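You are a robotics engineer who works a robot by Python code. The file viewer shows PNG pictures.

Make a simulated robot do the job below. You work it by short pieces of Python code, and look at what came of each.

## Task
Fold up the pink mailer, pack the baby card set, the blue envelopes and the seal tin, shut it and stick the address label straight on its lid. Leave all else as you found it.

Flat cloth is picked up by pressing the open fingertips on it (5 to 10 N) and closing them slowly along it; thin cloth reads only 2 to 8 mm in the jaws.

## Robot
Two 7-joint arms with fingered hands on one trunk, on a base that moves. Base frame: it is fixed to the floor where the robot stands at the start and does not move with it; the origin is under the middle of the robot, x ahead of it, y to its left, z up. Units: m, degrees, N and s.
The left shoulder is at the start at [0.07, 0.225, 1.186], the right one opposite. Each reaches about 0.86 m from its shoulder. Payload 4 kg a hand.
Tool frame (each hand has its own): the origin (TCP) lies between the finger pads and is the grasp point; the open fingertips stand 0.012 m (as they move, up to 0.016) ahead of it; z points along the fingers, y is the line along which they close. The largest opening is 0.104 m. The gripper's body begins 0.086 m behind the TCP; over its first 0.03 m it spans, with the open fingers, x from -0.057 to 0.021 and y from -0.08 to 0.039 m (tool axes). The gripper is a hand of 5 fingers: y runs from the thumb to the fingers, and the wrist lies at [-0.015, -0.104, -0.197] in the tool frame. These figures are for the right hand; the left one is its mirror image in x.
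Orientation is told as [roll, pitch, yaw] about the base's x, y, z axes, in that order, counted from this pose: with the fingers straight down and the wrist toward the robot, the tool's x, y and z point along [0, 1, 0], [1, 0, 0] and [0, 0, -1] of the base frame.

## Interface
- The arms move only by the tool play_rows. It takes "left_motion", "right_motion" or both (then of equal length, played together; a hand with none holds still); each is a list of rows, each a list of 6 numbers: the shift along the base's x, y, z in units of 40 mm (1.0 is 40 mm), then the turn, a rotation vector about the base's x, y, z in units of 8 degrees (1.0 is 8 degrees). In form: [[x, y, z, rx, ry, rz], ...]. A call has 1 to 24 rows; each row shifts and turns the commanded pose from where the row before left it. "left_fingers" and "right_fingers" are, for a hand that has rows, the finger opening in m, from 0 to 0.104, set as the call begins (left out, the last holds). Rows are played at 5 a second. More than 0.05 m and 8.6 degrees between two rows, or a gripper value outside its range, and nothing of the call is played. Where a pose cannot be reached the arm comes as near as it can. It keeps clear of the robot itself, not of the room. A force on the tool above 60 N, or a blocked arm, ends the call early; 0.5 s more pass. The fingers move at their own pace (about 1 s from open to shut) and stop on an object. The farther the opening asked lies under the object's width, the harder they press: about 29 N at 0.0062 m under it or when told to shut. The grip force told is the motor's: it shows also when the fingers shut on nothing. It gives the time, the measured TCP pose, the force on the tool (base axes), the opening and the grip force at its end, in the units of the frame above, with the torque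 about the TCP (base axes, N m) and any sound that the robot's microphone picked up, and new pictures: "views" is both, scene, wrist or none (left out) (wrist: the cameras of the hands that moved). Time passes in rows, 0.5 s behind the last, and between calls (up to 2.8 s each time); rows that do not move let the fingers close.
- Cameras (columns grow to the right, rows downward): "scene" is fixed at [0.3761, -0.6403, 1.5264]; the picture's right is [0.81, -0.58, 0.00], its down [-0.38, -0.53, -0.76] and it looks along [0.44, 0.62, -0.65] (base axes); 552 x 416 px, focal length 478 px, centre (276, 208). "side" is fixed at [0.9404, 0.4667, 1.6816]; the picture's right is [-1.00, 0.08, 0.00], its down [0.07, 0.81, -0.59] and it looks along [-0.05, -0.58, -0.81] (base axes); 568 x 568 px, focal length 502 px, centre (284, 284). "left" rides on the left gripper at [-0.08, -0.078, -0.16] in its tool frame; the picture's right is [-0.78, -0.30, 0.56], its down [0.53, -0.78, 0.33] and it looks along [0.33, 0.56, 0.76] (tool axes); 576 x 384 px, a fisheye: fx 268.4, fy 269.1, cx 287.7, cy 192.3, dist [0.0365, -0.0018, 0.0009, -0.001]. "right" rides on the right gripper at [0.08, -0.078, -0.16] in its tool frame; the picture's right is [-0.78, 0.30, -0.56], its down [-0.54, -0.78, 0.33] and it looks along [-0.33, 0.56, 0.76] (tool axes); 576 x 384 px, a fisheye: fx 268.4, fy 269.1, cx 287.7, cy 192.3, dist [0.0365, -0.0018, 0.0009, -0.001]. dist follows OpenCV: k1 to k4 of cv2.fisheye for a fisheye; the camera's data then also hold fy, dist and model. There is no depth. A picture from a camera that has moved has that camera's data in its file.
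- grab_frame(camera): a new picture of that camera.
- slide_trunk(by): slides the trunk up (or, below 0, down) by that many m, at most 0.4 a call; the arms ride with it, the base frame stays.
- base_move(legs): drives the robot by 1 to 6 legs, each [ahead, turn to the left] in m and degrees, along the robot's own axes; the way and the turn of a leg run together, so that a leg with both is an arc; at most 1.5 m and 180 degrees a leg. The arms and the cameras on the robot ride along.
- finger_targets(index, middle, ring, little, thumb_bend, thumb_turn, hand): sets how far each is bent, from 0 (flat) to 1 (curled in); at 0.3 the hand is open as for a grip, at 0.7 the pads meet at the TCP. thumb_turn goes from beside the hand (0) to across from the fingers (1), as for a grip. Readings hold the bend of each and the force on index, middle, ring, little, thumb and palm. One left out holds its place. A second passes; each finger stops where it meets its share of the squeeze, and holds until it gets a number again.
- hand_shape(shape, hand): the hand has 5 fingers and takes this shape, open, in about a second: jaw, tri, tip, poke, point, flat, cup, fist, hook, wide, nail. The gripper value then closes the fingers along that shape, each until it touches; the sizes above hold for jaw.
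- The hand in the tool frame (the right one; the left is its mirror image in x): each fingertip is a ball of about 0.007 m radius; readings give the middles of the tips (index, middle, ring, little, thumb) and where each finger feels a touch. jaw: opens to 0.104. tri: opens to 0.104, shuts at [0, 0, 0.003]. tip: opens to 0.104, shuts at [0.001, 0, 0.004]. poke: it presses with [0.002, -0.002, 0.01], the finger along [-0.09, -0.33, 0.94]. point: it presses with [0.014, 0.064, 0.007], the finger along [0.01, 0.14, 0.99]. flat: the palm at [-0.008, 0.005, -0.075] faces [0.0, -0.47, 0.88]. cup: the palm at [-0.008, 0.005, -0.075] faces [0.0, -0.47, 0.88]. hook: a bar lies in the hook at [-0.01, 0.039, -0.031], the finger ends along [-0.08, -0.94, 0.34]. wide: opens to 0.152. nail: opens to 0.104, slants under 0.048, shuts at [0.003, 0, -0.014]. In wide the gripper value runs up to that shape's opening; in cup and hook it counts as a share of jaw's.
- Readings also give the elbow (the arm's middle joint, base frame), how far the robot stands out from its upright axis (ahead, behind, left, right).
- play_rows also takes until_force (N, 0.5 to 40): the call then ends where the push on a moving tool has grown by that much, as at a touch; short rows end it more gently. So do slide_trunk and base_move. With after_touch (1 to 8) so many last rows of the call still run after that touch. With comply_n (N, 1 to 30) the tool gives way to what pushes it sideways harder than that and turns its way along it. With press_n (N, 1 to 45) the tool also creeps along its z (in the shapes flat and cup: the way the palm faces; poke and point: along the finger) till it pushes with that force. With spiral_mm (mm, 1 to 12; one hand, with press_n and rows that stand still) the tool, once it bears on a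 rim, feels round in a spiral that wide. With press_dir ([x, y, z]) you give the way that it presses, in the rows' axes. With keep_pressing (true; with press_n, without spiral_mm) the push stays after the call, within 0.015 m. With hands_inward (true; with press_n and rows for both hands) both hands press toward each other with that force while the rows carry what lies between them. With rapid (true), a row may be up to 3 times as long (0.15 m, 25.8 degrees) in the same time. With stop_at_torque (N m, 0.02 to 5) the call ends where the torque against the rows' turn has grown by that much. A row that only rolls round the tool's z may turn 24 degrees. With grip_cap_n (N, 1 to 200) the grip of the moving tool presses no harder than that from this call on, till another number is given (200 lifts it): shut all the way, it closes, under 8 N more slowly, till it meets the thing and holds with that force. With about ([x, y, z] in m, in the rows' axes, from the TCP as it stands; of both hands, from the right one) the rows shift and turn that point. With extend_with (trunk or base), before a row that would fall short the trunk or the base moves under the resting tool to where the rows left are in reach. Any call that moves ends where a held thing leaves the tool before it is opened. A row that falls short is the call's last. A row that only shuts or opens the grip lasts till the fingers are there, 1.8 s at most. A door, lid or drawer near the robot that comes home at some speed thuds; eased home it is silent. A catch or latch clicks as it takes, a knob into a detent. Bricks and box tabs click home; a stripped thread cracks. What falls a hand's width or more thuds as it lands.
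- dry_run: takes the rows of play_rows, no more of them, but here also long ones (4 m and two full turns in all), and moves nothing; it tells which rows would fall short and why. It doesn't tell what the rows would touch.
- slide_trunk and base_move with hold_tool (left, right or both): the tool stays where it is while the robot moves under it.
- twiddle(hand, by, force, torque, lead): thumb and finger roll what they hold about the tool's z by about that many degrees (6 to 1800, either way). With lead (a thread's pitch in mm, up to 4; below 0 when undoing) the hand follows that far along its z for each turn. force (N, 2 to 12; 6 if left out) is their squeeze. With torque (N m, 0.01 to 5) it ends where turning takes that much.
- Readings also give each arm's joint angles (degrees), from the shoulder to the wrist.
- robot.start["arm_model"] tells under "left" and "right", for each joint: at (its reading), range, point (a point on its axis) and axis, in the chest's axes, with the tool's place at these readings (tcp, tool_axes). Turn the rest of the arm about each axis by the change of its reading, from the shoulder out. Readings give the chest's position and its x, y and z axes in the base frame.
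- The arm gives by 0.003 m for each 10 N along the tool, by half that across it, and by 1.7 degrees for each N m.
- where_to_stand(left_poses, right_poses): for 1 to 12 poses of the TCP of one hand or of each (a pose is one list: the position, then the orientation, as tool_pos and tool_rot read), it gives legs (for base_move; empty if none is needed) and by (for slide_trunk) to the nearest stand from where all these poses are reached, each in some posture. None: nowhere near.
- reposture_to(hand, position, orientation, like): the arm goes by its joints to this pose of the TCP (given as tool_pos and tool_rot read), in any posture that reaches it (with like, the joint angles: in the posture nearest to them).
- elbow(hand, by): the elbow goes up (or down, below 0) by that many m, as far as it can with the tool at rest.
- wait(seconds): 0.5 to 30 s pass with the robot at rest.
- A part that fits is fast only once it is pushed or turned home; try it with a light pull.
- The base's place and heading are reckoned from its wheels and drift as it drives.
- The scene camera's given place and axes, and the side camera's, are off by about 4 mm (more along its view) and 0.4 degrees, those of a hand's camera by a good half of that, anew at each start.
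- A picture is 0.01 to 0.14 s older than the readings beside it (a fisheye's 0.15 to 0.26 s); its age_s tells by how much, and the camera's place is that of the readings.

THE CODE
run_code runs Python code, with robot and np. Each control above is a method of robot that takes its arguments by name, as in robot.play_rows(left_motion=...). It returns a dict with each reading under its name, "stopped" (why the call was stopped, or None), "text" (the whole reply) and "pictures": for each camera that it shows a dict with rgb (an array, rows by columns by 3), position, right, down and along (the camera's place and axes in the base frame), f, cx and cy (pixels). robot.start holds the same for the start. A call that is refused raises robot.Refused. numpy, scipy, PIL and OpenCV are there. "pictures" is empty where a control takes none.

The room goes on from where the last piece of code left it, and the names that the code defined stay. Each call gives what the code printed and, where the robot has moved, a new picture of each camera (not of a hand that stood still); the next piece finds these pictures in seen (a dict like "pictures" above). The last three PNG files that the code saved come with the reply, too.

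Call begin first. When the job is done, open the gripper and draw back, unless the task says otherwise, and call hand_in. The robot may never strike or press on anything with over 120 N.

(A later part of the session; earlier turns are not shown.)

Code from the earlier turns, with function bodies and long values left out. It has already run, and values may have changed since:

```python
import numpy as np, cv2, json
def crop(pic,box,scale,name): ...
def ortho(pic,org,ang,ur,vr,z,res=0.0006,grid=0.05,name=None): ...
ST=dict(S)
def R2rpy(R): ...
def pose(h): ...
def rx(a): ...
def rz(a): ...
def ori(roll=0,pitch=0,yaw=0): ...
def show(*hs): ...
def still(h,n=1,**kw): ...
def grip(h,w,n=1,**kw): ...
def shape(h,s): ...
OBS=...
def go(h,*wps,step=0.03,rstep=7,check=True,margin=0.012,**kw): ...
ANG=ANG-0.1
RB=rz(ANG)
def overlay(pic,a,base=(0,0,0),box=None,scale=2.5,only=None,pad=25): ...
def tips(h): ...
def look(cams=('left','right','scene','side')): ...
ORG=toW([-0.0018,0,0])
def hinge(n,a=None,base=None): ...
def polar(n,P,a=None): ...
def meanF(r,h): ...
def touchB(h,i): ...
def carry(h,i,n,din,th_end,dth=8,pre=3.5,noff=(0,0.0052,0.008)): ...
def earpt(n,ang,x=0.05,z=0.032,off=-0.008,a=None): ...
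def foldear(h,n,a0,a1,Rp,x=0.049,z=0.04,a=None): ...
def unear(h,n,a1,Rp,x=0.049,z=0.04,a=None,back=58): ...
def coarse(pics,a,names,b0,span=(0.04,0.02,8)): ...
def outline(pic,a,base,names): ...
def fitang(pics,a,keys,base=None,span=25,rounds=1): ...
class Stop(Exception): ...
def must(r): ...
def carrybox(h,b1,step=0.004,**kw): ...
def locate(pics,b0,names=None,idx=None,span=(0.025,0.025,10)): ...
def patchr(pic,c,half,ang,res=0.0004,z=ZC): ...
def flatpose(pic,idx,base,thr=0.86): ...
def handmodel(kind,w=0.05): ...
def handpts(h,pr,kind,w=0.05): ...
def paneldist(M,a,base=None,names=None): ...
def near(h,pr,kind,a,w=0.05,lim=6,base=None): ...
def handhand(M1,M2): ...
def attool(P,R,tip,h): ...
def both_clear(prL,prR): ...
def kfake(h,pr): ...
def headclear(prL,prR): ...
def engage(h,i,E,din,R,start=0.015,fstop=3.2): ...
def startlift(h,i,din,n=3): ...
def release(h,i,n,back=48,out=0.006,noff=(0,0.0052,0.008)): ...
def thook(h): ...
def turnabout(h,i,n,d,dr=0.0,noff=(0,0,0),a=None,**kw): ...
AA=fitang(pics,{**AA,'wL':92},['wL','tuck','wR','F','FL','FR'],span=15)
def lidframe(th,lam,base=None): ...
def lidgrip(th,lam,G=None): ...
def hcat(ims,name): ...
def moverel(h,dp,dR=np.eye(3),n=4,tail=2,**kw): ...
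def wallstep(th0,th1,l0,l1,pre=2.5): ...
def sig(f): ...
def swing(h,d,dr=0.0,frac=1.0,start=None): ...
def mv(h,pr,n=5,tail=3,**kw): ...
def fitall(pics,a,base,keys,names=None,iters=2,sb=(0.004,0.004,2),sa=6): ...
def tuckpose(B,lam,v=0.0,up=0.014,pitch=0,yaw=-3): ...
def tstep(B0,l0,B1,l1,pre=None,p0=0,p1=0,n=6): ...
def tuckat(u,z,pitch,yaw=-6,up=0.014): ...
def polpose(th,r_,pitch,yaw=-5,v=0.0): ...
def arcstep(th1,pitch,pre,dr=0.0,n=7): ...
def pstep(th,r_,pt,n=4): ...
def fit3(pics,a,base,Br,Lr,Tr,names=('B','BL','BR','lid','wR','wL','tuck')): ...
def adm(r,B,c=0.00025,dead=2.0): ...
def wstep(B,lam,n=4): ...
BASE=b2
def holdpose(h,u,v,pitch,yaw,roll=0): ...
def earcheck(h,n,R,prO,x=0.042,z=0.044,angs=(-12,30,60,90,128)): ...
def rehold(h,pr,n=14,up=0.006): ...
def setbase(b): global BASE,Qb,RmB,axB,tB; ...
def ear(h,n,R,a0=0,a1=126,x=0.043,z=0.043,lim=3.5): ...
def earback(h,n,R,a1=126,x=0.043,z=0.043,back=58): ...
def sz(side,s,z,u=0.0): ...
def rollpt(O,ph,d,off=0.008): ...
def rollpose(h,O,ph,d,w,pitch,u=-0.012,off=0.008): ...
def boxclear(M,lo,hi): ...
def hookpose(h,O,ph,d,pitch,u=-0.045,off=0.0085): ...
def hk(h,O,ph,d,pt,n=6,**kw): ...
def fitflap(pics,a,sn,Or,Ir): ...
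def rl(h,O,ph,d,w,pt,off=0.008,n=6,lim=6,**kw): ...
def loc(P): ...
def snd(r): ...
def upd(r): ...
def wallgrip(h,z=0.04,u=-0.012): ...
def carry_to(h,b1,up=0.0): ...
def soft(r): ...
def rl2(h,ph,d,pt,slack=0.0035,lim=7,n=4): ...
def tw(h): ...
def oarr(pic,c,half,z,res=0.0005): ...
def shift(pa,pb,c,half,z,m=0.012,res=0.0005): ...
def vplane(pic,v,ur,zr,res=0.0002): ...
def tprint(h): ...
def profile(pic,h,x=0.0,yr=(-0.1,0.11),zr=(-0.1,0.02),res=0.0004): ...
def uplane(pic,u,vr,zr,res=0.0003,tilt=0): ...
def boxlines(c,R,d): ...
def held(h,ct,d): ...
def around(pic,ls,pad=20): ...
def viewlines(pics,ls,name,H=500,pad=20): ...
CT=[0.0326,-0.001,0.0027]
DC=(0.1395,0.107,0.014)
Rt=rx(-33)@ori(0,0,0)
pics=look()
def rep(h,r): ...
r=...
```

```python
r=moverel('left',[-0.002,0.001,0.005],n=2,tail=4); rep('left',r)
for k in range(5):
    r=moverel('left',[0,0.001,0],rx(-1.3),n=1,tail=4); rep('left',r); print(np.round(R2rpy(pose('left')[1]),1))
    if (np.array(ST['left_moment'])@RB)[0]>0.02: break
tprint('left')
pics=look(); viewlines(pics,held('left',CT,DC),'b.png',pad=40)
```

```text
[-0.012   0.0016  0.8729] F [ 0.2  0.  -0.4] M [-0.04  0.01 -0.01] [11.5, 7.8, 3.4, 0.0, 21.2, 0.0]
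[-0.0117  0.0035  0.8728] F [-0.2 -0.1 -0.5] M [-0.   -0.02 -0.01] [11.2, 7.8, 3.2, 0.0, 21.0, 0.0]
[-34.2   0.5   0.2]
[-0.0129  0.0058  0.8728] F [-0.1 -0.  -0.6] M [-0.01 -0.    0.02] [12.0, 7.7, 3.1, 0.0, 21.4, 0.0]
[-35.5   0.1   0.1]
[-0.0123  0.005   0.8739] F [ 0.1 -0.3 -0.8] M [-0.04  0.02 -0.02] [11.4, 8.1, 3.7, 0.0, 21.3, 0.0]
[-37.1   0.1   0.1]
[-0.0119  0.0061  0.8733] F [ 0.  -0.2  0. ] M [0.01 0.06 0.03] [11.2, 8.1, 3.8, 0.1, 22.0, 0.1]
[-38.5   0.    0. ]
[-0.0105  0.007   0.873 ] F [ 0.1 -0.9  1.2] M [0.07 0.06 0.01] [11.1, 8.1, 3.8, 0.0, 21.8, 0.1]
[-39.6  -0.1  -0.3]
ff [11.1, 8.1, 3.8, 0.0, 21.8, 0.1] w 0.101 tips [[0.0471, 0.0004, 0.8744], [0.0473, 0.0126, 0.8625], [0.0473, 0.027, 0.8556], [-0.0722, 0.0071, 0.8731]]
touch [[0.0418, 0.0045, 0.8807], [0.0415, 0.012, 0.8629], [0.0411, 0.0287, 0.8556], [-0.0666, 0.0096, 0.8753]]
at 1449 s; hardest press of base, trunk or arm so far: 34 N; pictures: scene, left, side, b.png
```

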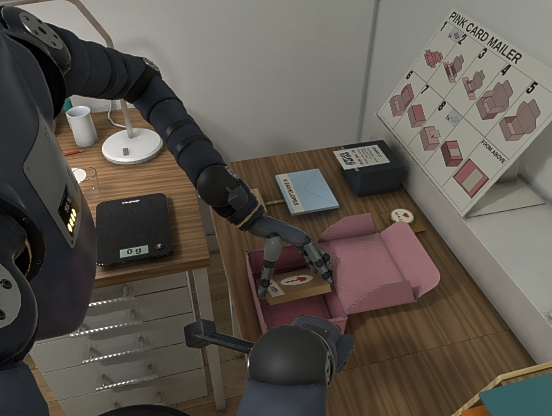

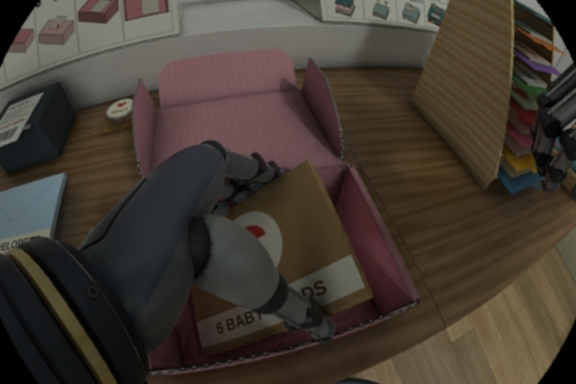

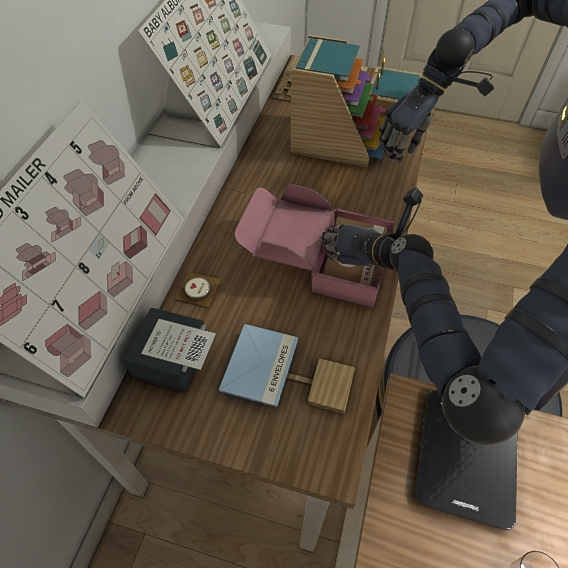

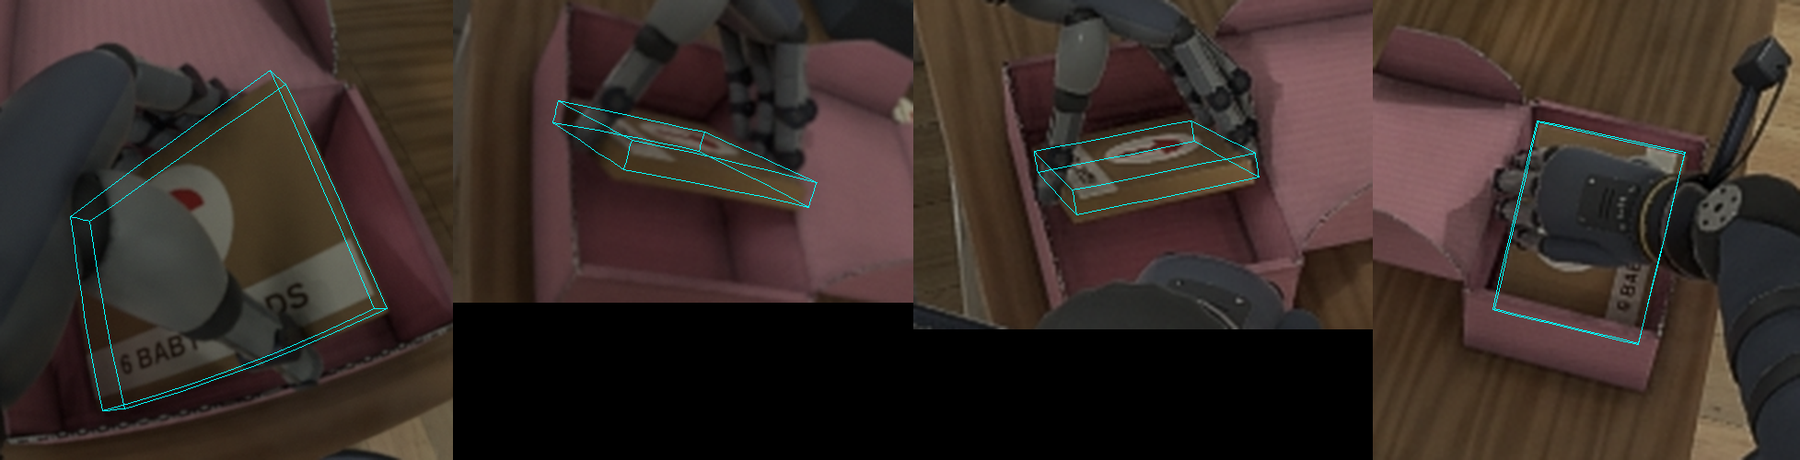

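```python
r=grip('left',0.112,8); print(r['text'][:300]); rep('left',r); tprint('left')
r=moverel('left',[0,0.01,0.06],n=6,tail=3); rep('left',r)
pics=look(); viewlines(pics,boxlines(np.array([-0.013,0.0194,0.8093]),rz(90),DC),'b.png',pad=50)
```

```text
clock: 1451.8
left_tool_pos: [0.7209, -0.2238, 0.8731]
left_tool_rot: [-39.6, -0.1, -22.2]
left_wrist_force: [-0.6, -0.4, -0.2]
left_mean force: [-0.2, -0.06, 0.34]
left_moment: [0.02, -0.01, 0.04]
left_gripper_width: 0.1126
left_grip_force: 0.1
left_shape: wide
left_bend: [0.29, 0.28, 0.28, 0.33, 0
[-0.0119  0.0082  0.8731] F [-0.2 -0.1  0.3] M [ 0.02 -0.    0.04] [0.1, 0.3, 0.0, 0.0, 0.0, 0.0]
ff [0.1, 0.3, 0.0, 0.0, 0.0, 0.0] w 0.1126 tips [[0.0497, 0.0023, 0.8766], [0.0509, 0.0145, 0.8645], [0.0514, 0.0306, 0.8574], [-0.0801, 0.0103, 0.8745]]
touch [[0.0404, 0.0044, 0.881], [0.0402, 0.0141, 0.8631], [0.04, 0.0292, 0.8558], [-0.0684, 0.0092, 0.8746]]
[-0.0121  0.0172  0.9328] F [-0.   0.2 -0. ] M [0.04 0.01 0.03] [0.0, 0.0, 0.1, 0.1, 0.0, 0.0]
at 1454 s; hardest press of base, trunk or arm so far: 34 N; pictures: scene, left, side, b.png
```

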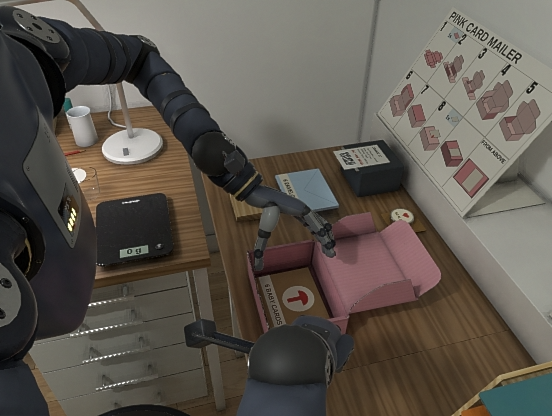

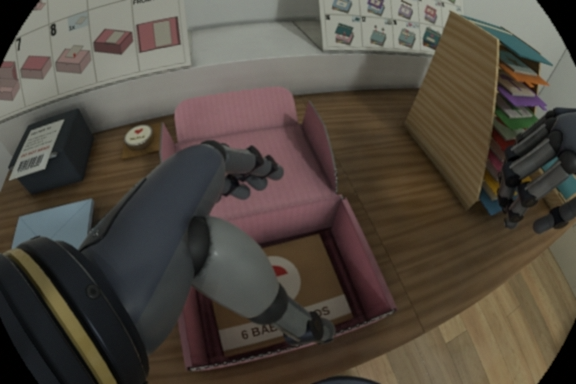

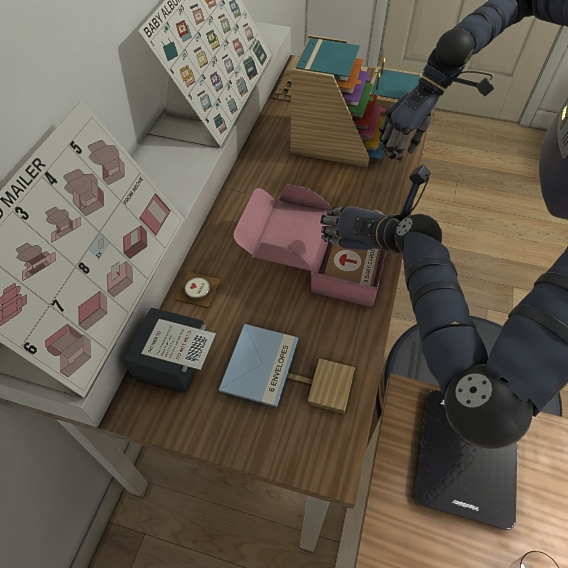

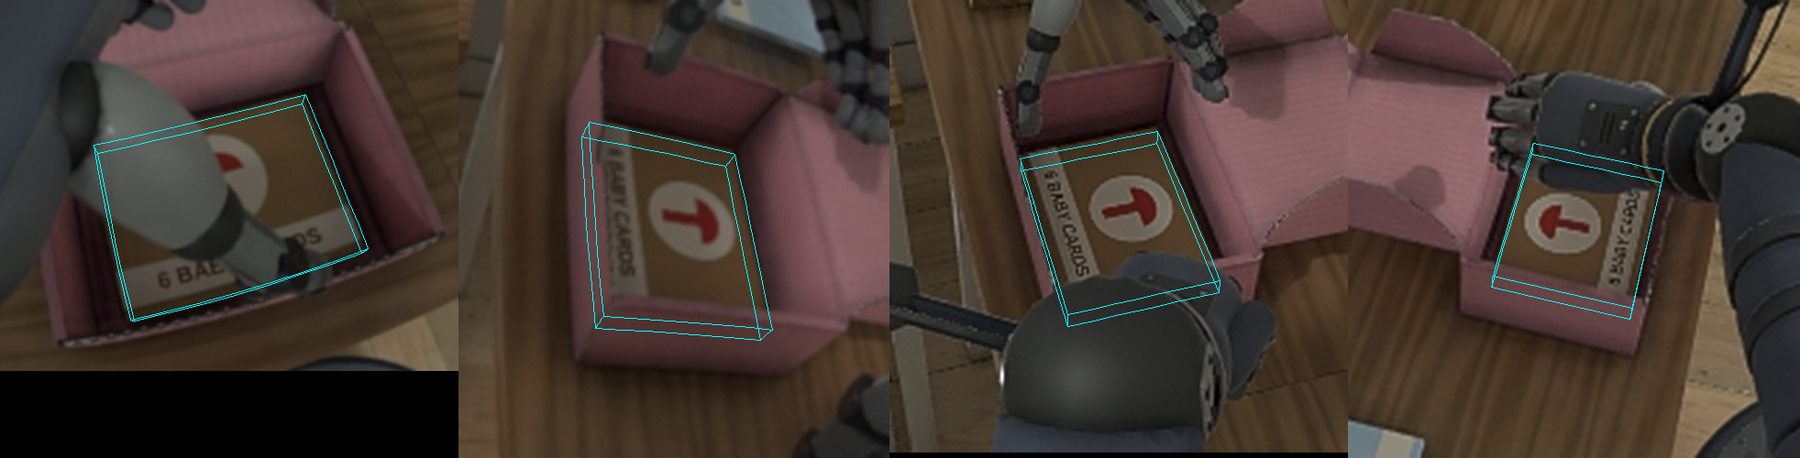

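```python
grip('left',0.124,4)
Re=ori(0,-1.5,0)
go('left',([-0.012,0.03,0.97],rx(-20)),([0.06,0.2,0.97],Re),([0.102,0.285,0.93],Re),([0.104,0.285,0.90],Re),step=0.025) if False else None
go('left',([-0.012,0.03,0.975],rx(-20)@ori(0,0,0)),([0.06,0.2,0.97],Re),([0.102,0.285,0.94],Re),([0.104,0.285,0.90],Re),step=0.025)
pics=look(); raw=robot.grab_frame(camera='left')['pictures']['left']
ims=[ortho(p,ORG,ANG,(0.02,0.24),(0.22,0.42),0.8255,res=0.0005,grid=0.02) for p in (pics[0],raw,pics[2],pics[3])]
hcat(ims,'a.png'); show('left')
a2,b2=fitall(pics[1:],AA,BASE,['F','B','lid'],names=['base','F','B','lid','OL','OR','wL','wR'],iters=2)
hcat([overlay(p,a2,b2,scale=2.2,only=['F','B','OL','OR','lid','wL','wR','tuck']) for p in pics[1:]],'b.png')
```

```text
left p [0.1052 0.2848 0.8999] rpy [-0.1 -1.4  0.1] F [-0.6 -0.7  0.6] w 0.1231 ff [0.0, 0.1, 0.1, 0.0, 0.0, 0.0] q [ 64  68 -88 107  39 -46  60]
[-0.012   0.0229 -1.25  ] {'F': 89.0, 'B': 83.0, 'lid': -82.0}
at 1460 s; hardest press of base, trunk or arm so far: 34 N; pictures: scene, left, side, a.png, b.png
```

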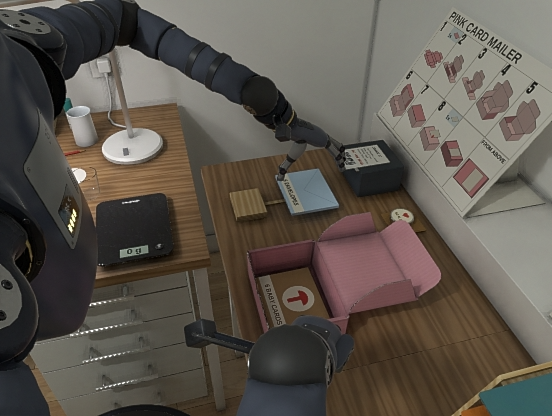

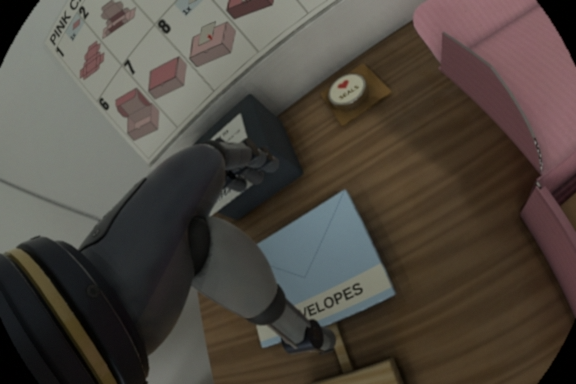

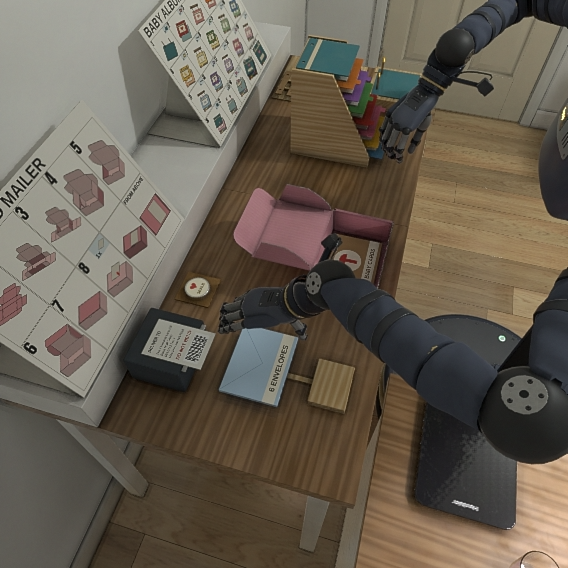

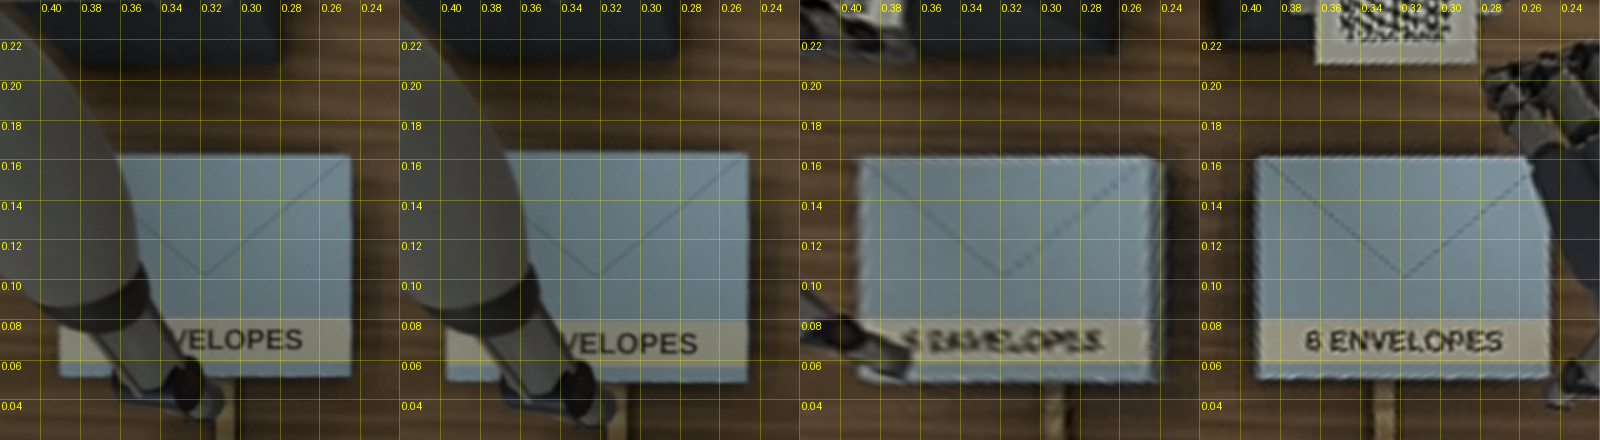

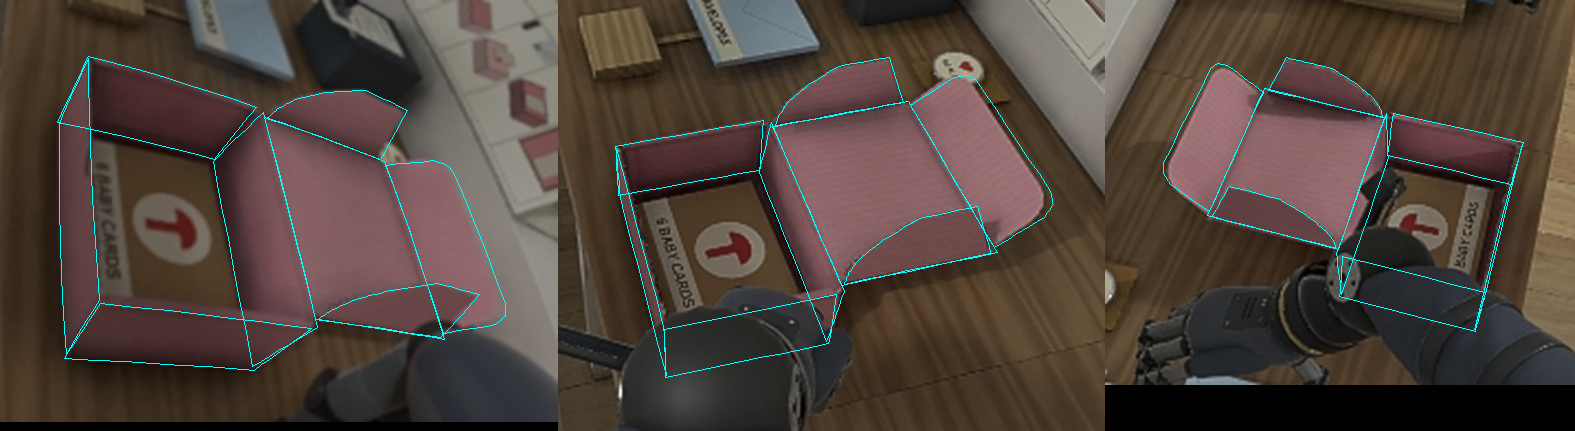

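```python
AA.update(a2); setbase(b2)
r=go('left',([0.1075,0.283,0.85],Re),step=0.01,until_force=2)
r=go('left',([0.1075,0.283,0.8205],Re),step=0.005,until_force=2); still('left',3); show('left'); tprint('left')
if not r['stopped']:
    grip('left',0.09,8,grip_cap_n=18); show('left'); tprint('left'); tips('left'); print(ST['left_grip_force']); PG=pose('left')
    moverel('left',[0,0,0.008],n=3,tail=4); show('left'); tprint('left'); print(ST['left_grip_force'],ST['left_moment'])
    DE=(0.1455,0.1105,0.008); CE=PG[1].T@(np.array([0.1065,0.320,0.8215])-PG[0]); print(CE)
    pics=look(); viewlines(pics,held('left',CE,DE),'a.png')
```

```text
left p [0.1067 0.2817 0.82  ] rpy [-0.1 -1.4  0.1] F [ 0.1 -0.9  0.4] w 0.1231 ff [0.0, 0.0, 0.1, 0.0, 0.0, 0.0] q [ 57  62 -91  98  29 -39  67]
ff [0.0, 0.0, 0.1, 0.0, 0.0, 0.0] w 0.1231 tips [[0.1761, 0.2752, 0.8261], [0.1763, 0.2939, 0.8233], [0.1764, 0.3084, 0.8266], [0.0383, 0.2814, 0.8224]]
touch [[0.159, 0.2741, 0.8251], [0.1589, 0.2929, 0.8175], [0.1584, 0.3093, 0.8214], [0.0502, 0.2811, 0.8203]]
left p [0.1065 0.282  0.8219] rpy [-0.1 -1.2  0.2] F [-1.9  0.9  4.1] w 0.1003 ff [13.0, 5.2, 3.0, 0.0, 22.9, 0.0] q [ 57  62 -91  98  30 -39  66]
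ff [13.0, 5.2, 3.0, 0.0, 22.9, 0.0] w 0.1003 tips [[0.1675, 0.2761, 0.8205], [0.1663, 0.2937, 0.8211], [0.1662, 0.3091, 0.8228], [0.0464, 0.283, 0.8195]]
touch [[0.1613, 0.2751, 0.8254], [0.1615, 0.2931, 0.8208], [0.1625, 0.3098, 0.8251], [0.0537, 0.2814, 0.8255]]
left [0.28, 0.3, 0.29, 0.34, 0.37, 0.97] [[-6, 61, 3], [12, 60, 2], [27, 60, 0], [43, 55, -18], [1, -60, 1]]
17.7
left p [0.1079 0.2831 0.8276] rpy [-0.1 -1.5  0.2] F [-1.3 -0.2  0. ] w 0.0991 ff [12.5, 4.8, 3.2, 0.0, 20.9, 0.1] q [ 58  63 -90  98  30 -39  66]
ff [12.5, 4.8, 3.2, 0.0, 20.9, 0.1] w 0.0991 tips [[0.169, 0.2772, 0.8265], [0.1683, 0.2944, 0.8257], [0.1687, 0.3105, 0.8304], [0.048, 0.2834, 0.8248]]
touch [[0.1626, 0.2771, 0.8316], [0.1635, 0.2947, 0.8264], [0.1628, 0.31, 0.8313], [0.0554, 0.2831, 0.8304]]
17.5 [-0.05, 0.01, 0.02]
[0.0380039  0.00016268 0.00033717]
at 1469 s; hardest press of base, trunk or arm so far: 34 N; pictures: scene, left, side, a.png
```

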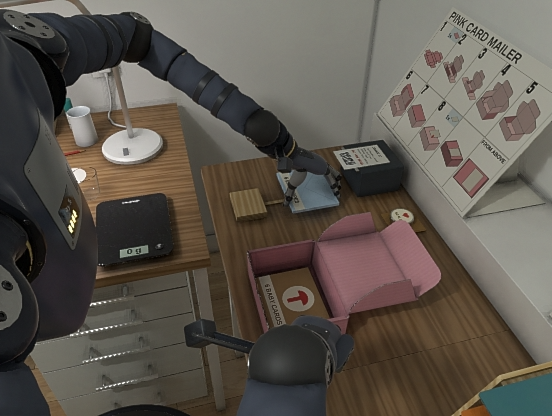

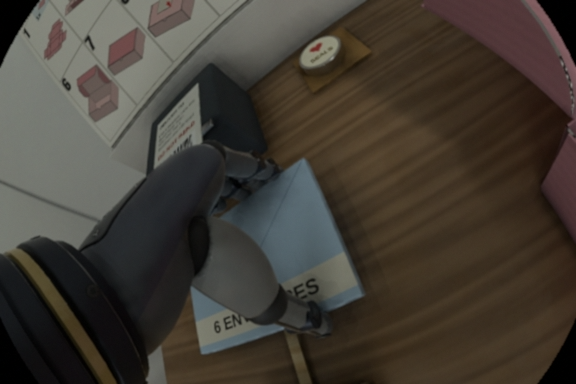

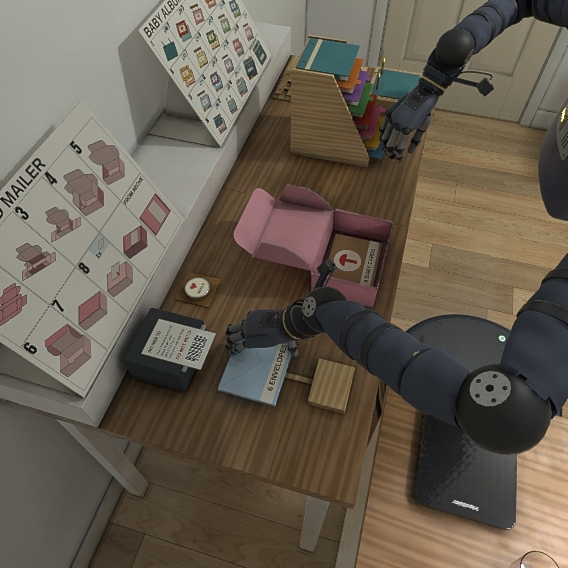

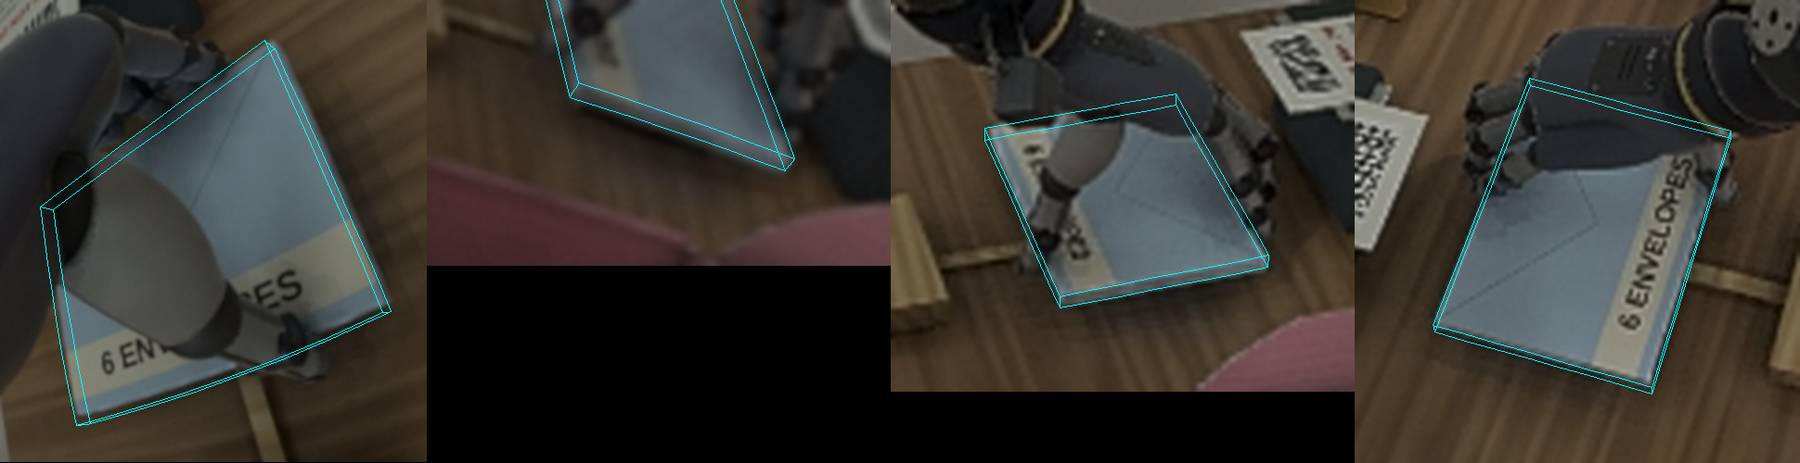

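```python
Rt=rz(-1.25)@rx(-29)@ori(0,-1.3,0)
r=go('left',([0.10,0.28,0.86],Re),([0.05,0.25,0.94],Re),([-0.02,0.17,0.95],Re),([-0.015,0.03,0.95],rz(-1.25)@rx(-12)@Re),([-0.0105,-0.005,0.94],Rt),step=0.015,rstep=4); still('left',3)
show('left'); tprint('left')
hcat([ortho(p,ORG,ANG,(-0.10,0.08),(-0.09,0.13),0.8163,res=0.0005,grid=0.02) for p in pics[1:]],'a.png')
pics=look(); viewlines(pics,held('left',CE,DE),'b.png',pad=40)
```

```text
left p [-0.0104 -0.0037  0.9407] rpy [-28.9  -1.6  -0.9] F [ 0.2 -0.6 -1.1] w 0.0986 ff [11.4, 5.0, 4.4, 0.0, 21.1, 0.0] q [ 52  48 -84 132  18 -61 101]
ff [11.4, 5.0, 4.4, 0.0, 21.1, 0.0] w 0.0986 tips [[0.0498, -0.0118, 0.9436], [0.0499, 0.0037, 0.9332], [0.0496, 0.0188, 0.9294], [-0.0705, -0.0036, 0.9383]]
touch [[0.0434, -0.0102, 0.9465], [0.044, 0.0025, 0.9336], [0.0453, 0.0195, 0.9298], [-0.0663, -0.0018, 0.9425]]
at 1478 s; hardest press of base, trunk or arm so far: 34 N; pictures: scene, left, side, a.png, b.png
```

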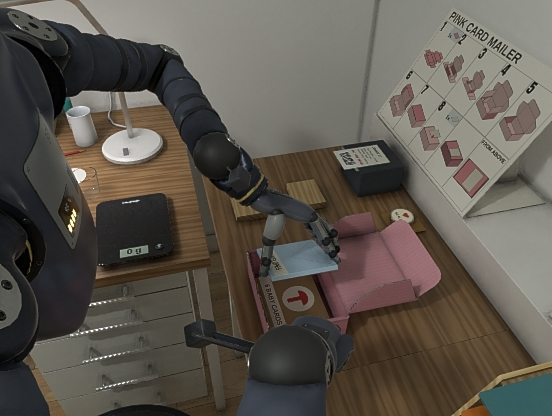

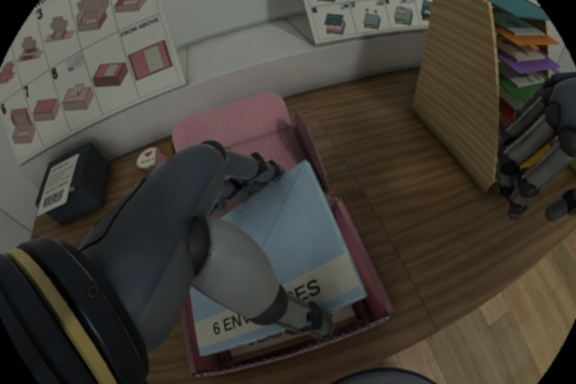

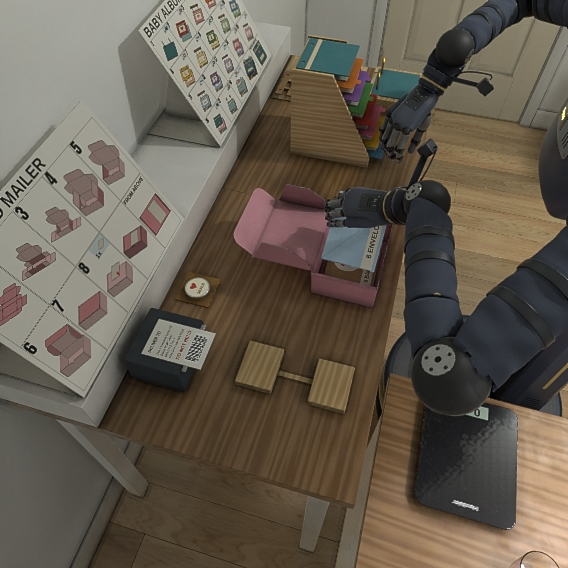

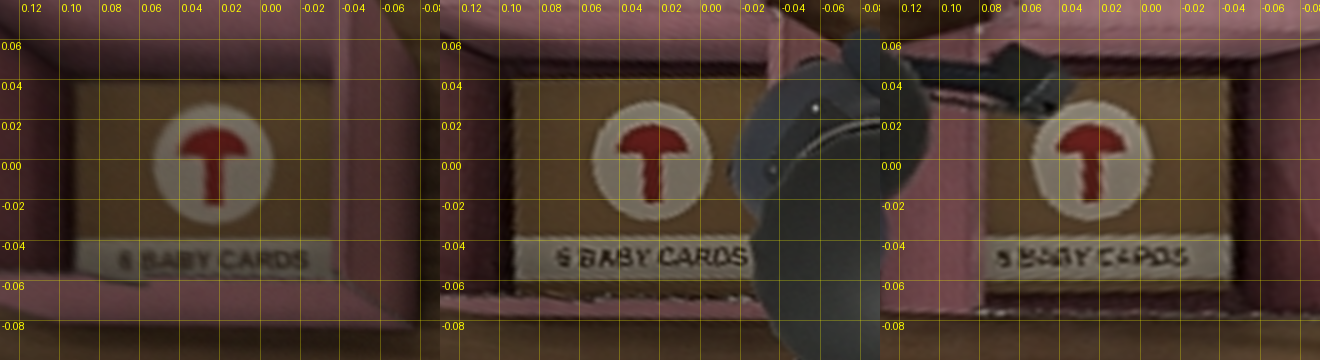

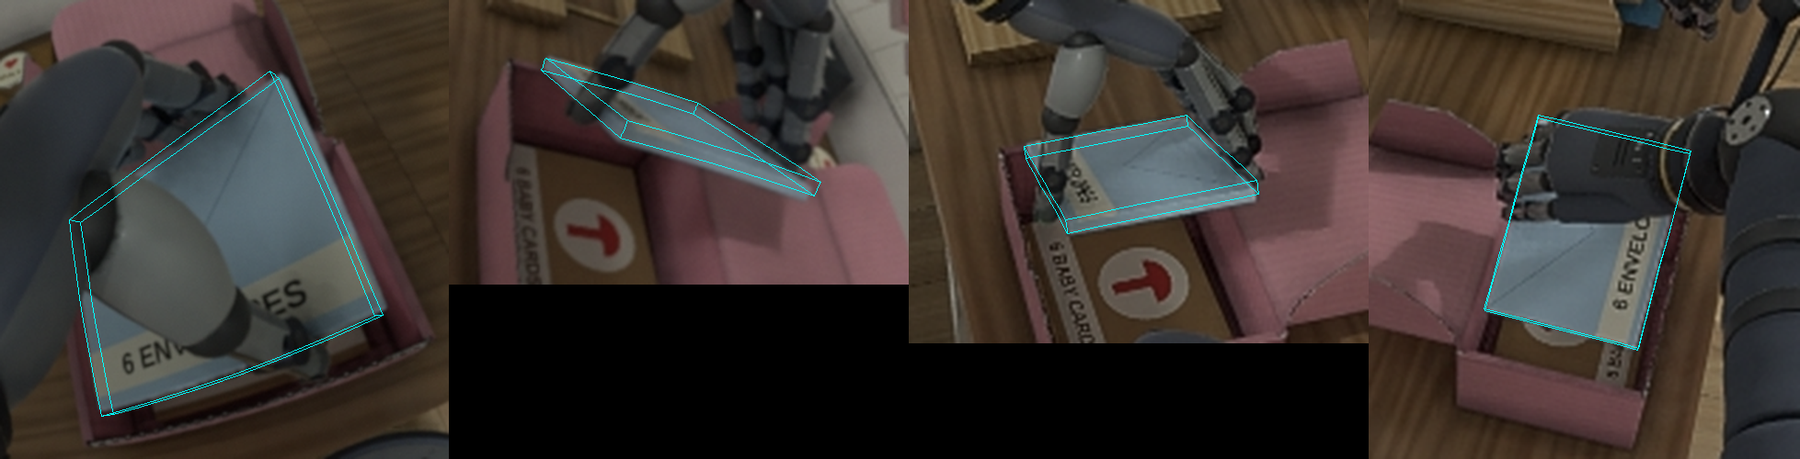

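```python
go('left',([-0.0105,-0.0065,0.90],Rt),step=0.01); still('left',2)
r=go('left',([-0.0105,-0.0065,0.871],Rt),step=0.003,until_force=1.5); r=still('left',4); rep('left',r); tprint('left')
pics=look(); viewlines(pics,held('left',CE,DE),'b.png',pad=40)
```

```text
STOPPED: stopped in row 10 (left hand): the force on the tool changed by as much as was asked; the commanded pose now lies on the row's line, as far along as the tool got
[-0.009  -0.0058  0.8736] F [ 0.2 -0.4  0.8] M [-0.01  0.07  0.08] [11.7, 4.8, 4.0, 0.0, 22.0, 0.1]
ff [11.7, 4.8, 4.0, 0.0, 22.0, 0.1] w 0.0979 tips [[0.0507, -0.0132, 0.8752], [0.0511, 0.0021, 0.8651], [0.0506, 0.0172, 0.8613], [-0.0704, -0.0057, 0.8722]]
touch [[0.0448, -0.012, 0.8781], [0.0447, 0.0021, 0.8646], [0.0453, 0.0179, 0.8623], [-0.0657, -0.0034, 0.8748]]
at 1485 s; hardest press of base, trunk or arm so far: 34 N; pictures: scene, left, side, b.png
```

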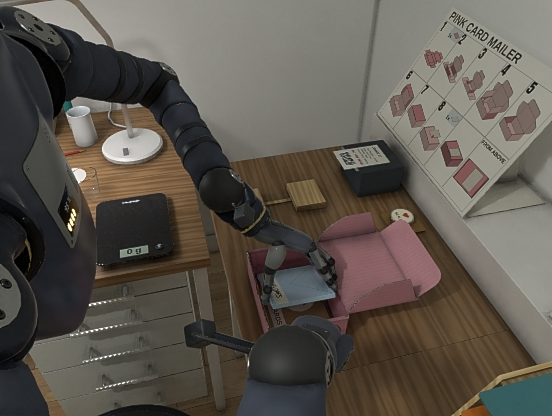

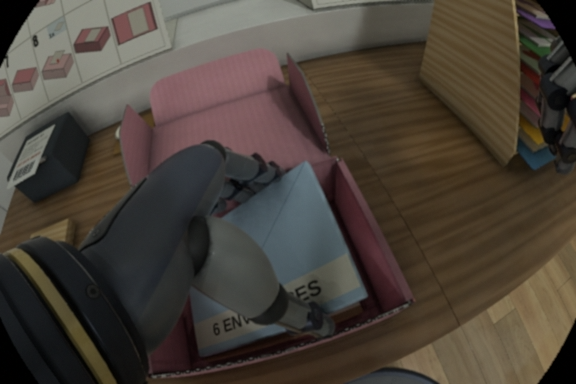

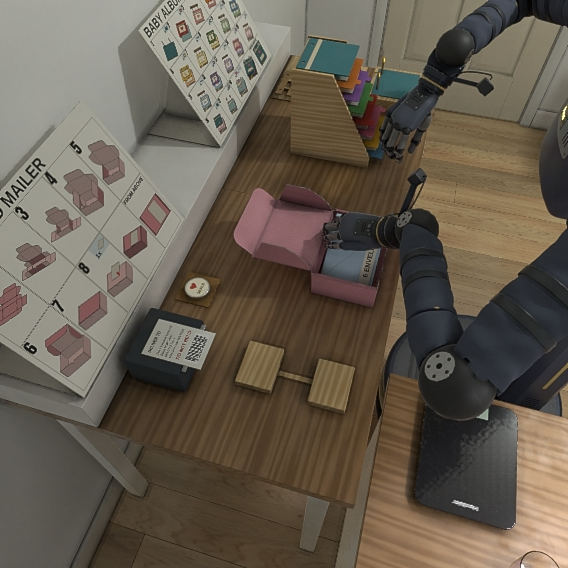

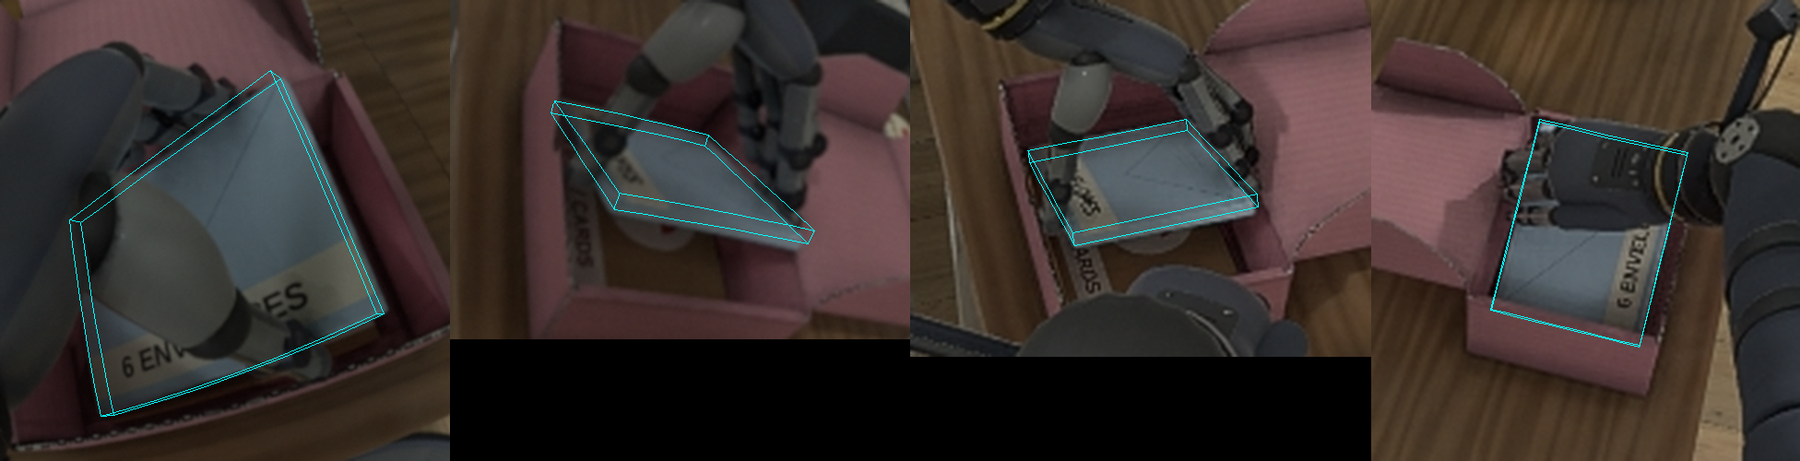

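```python
r=moverel('left',[0,0,0.0008],n=1,tail=2)
r=grip('left',0.115,8); rep('left',r)
r=moverel('left',[0,0.01,0.06],n=6,tail=3); rep('left',r)
go('left',([0.0,0.10,0.99],rx(-10)@ori(0,0,0)),step=0.02)
pics=look(); a2,b2=fitall(pics,AA,BASE,['F','B','lid'],names=['base','F','B','lid','OL','OR','wL','wR'],iters=2)
hcat([ortho(p,ORG,ANG,(-0.10,0.08),(-0.09,0.13),0.8243,res=0.0005,grid=0.02) for p in pics],'a.png')
```

```text
[-0.0087 -0.005   0.8733] F [-0.4  0.  -0. ] M [ 0.   -0.01 -0.01] [0.1, 0.1, 0.1, 0.0, 0.1, 0.0]
[-0.0098  0.0048  0.9332] F [-0.2  0.3  0.3] M [0.04 0.01 0.  ] [0.1, 0.0, 0.0, 0.0, 0.1, 0.1]
[-0.007   0.0234  0.5   ] {'F': 91.0, 'B': 81.0, 'lid': -80.0}
at 1493 s; hardest press of base, trunk or arm so far: 34 N; pictures: scene, left, side, a.png
```

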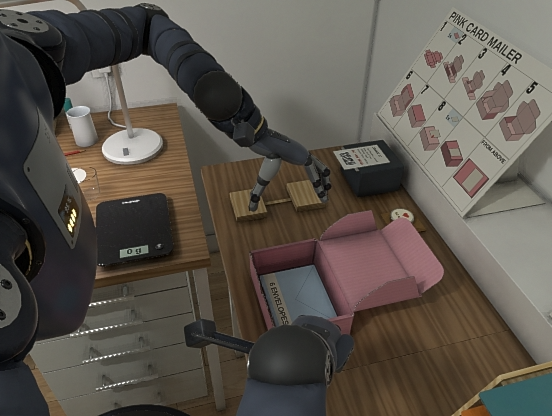

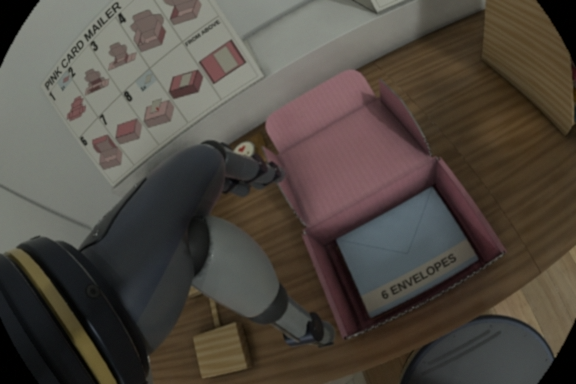

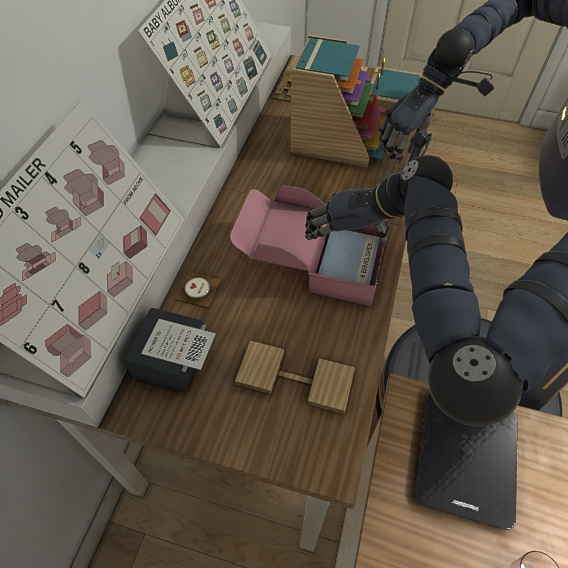

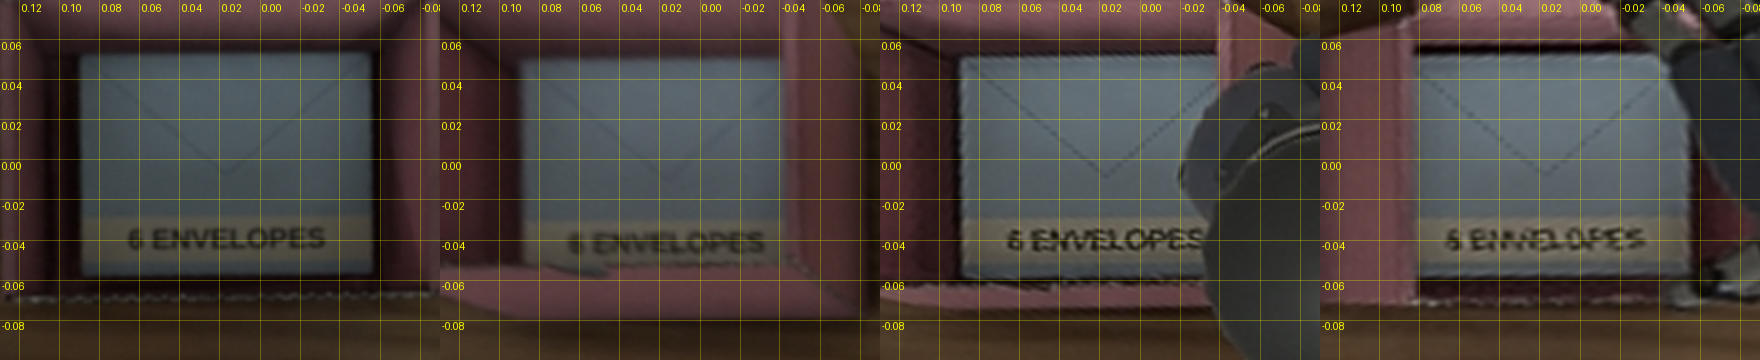

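```python
AA.update(a2); setbase(b2)
shape('left','tri'); grip('left',0.066,5,grip_cap_n=12); tips('left')
Rn=ori(0,-6,-15)
r=go('left',([0.15,0.2,0.98],Rn),([0.26,0.195,0.90],Rn),step=0.025)
pics=look(); raw=robot.grab_frame(camera='left')['pictures']['left']
hcat([ortho(p,ORG,ANG,(0.2,0.38),(0.10,0.30),0.817,res=0.0005,grid=0.02) for p in (pics[0],raw,pics[2],pics[3])],'a.png'); show('left')
crop(pics[0],(200,60,440,240),4,'b.png'); print(OBS)
```

```text
left [0.44, 0.45, 0.95, 0.96, 0.45, 0.99] [[-8, 40, 4], [9, 40, 4], [25, -8, -55], [37, -8, -60], [0, -41, 3]]
left p [0.2581 0.1944 0.9011] rpy [ -0.1  -6.2 -15. ] F [-0.2 -0.3  0. ] w 0.0661 ff [0.0, 0.1, 0.0, 0.0, 0.0, 0.1] q [ 69  42 -87  73  58 -35  29]
{'lamp': ((-0.66, 0.3, 1.15), (-0.555, 0.72, 1.21)), 'lampneck': ((-0.6, 0.64, 1.15), (-0.26, 0.74, 1.21)), 'ledge': ((0.345, -1, 0.8), (0.6, 0.55, 0.93)), 'board': ((0.36, 0.0, 0.9), (0.6, 0.55, 1.25)), 'table': ((-0.115, -1, 0.77), (0.35, 0.52, 0.8)), 'desk': ((-2, 0.25, 0.5), (-0.13, 0.9, 0.79)), 'printer': ((0.22, 0.29, 0.8), (0.35, 0.41, 0.882)), 'items': ((-0.085, 0.245, 0.8), (0.165, 0.395, 0.833))}
at 1500 s; hardest press of base, trunk or arm so far: 34 N; pictures: scene, left, side, a.png, b.png
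```

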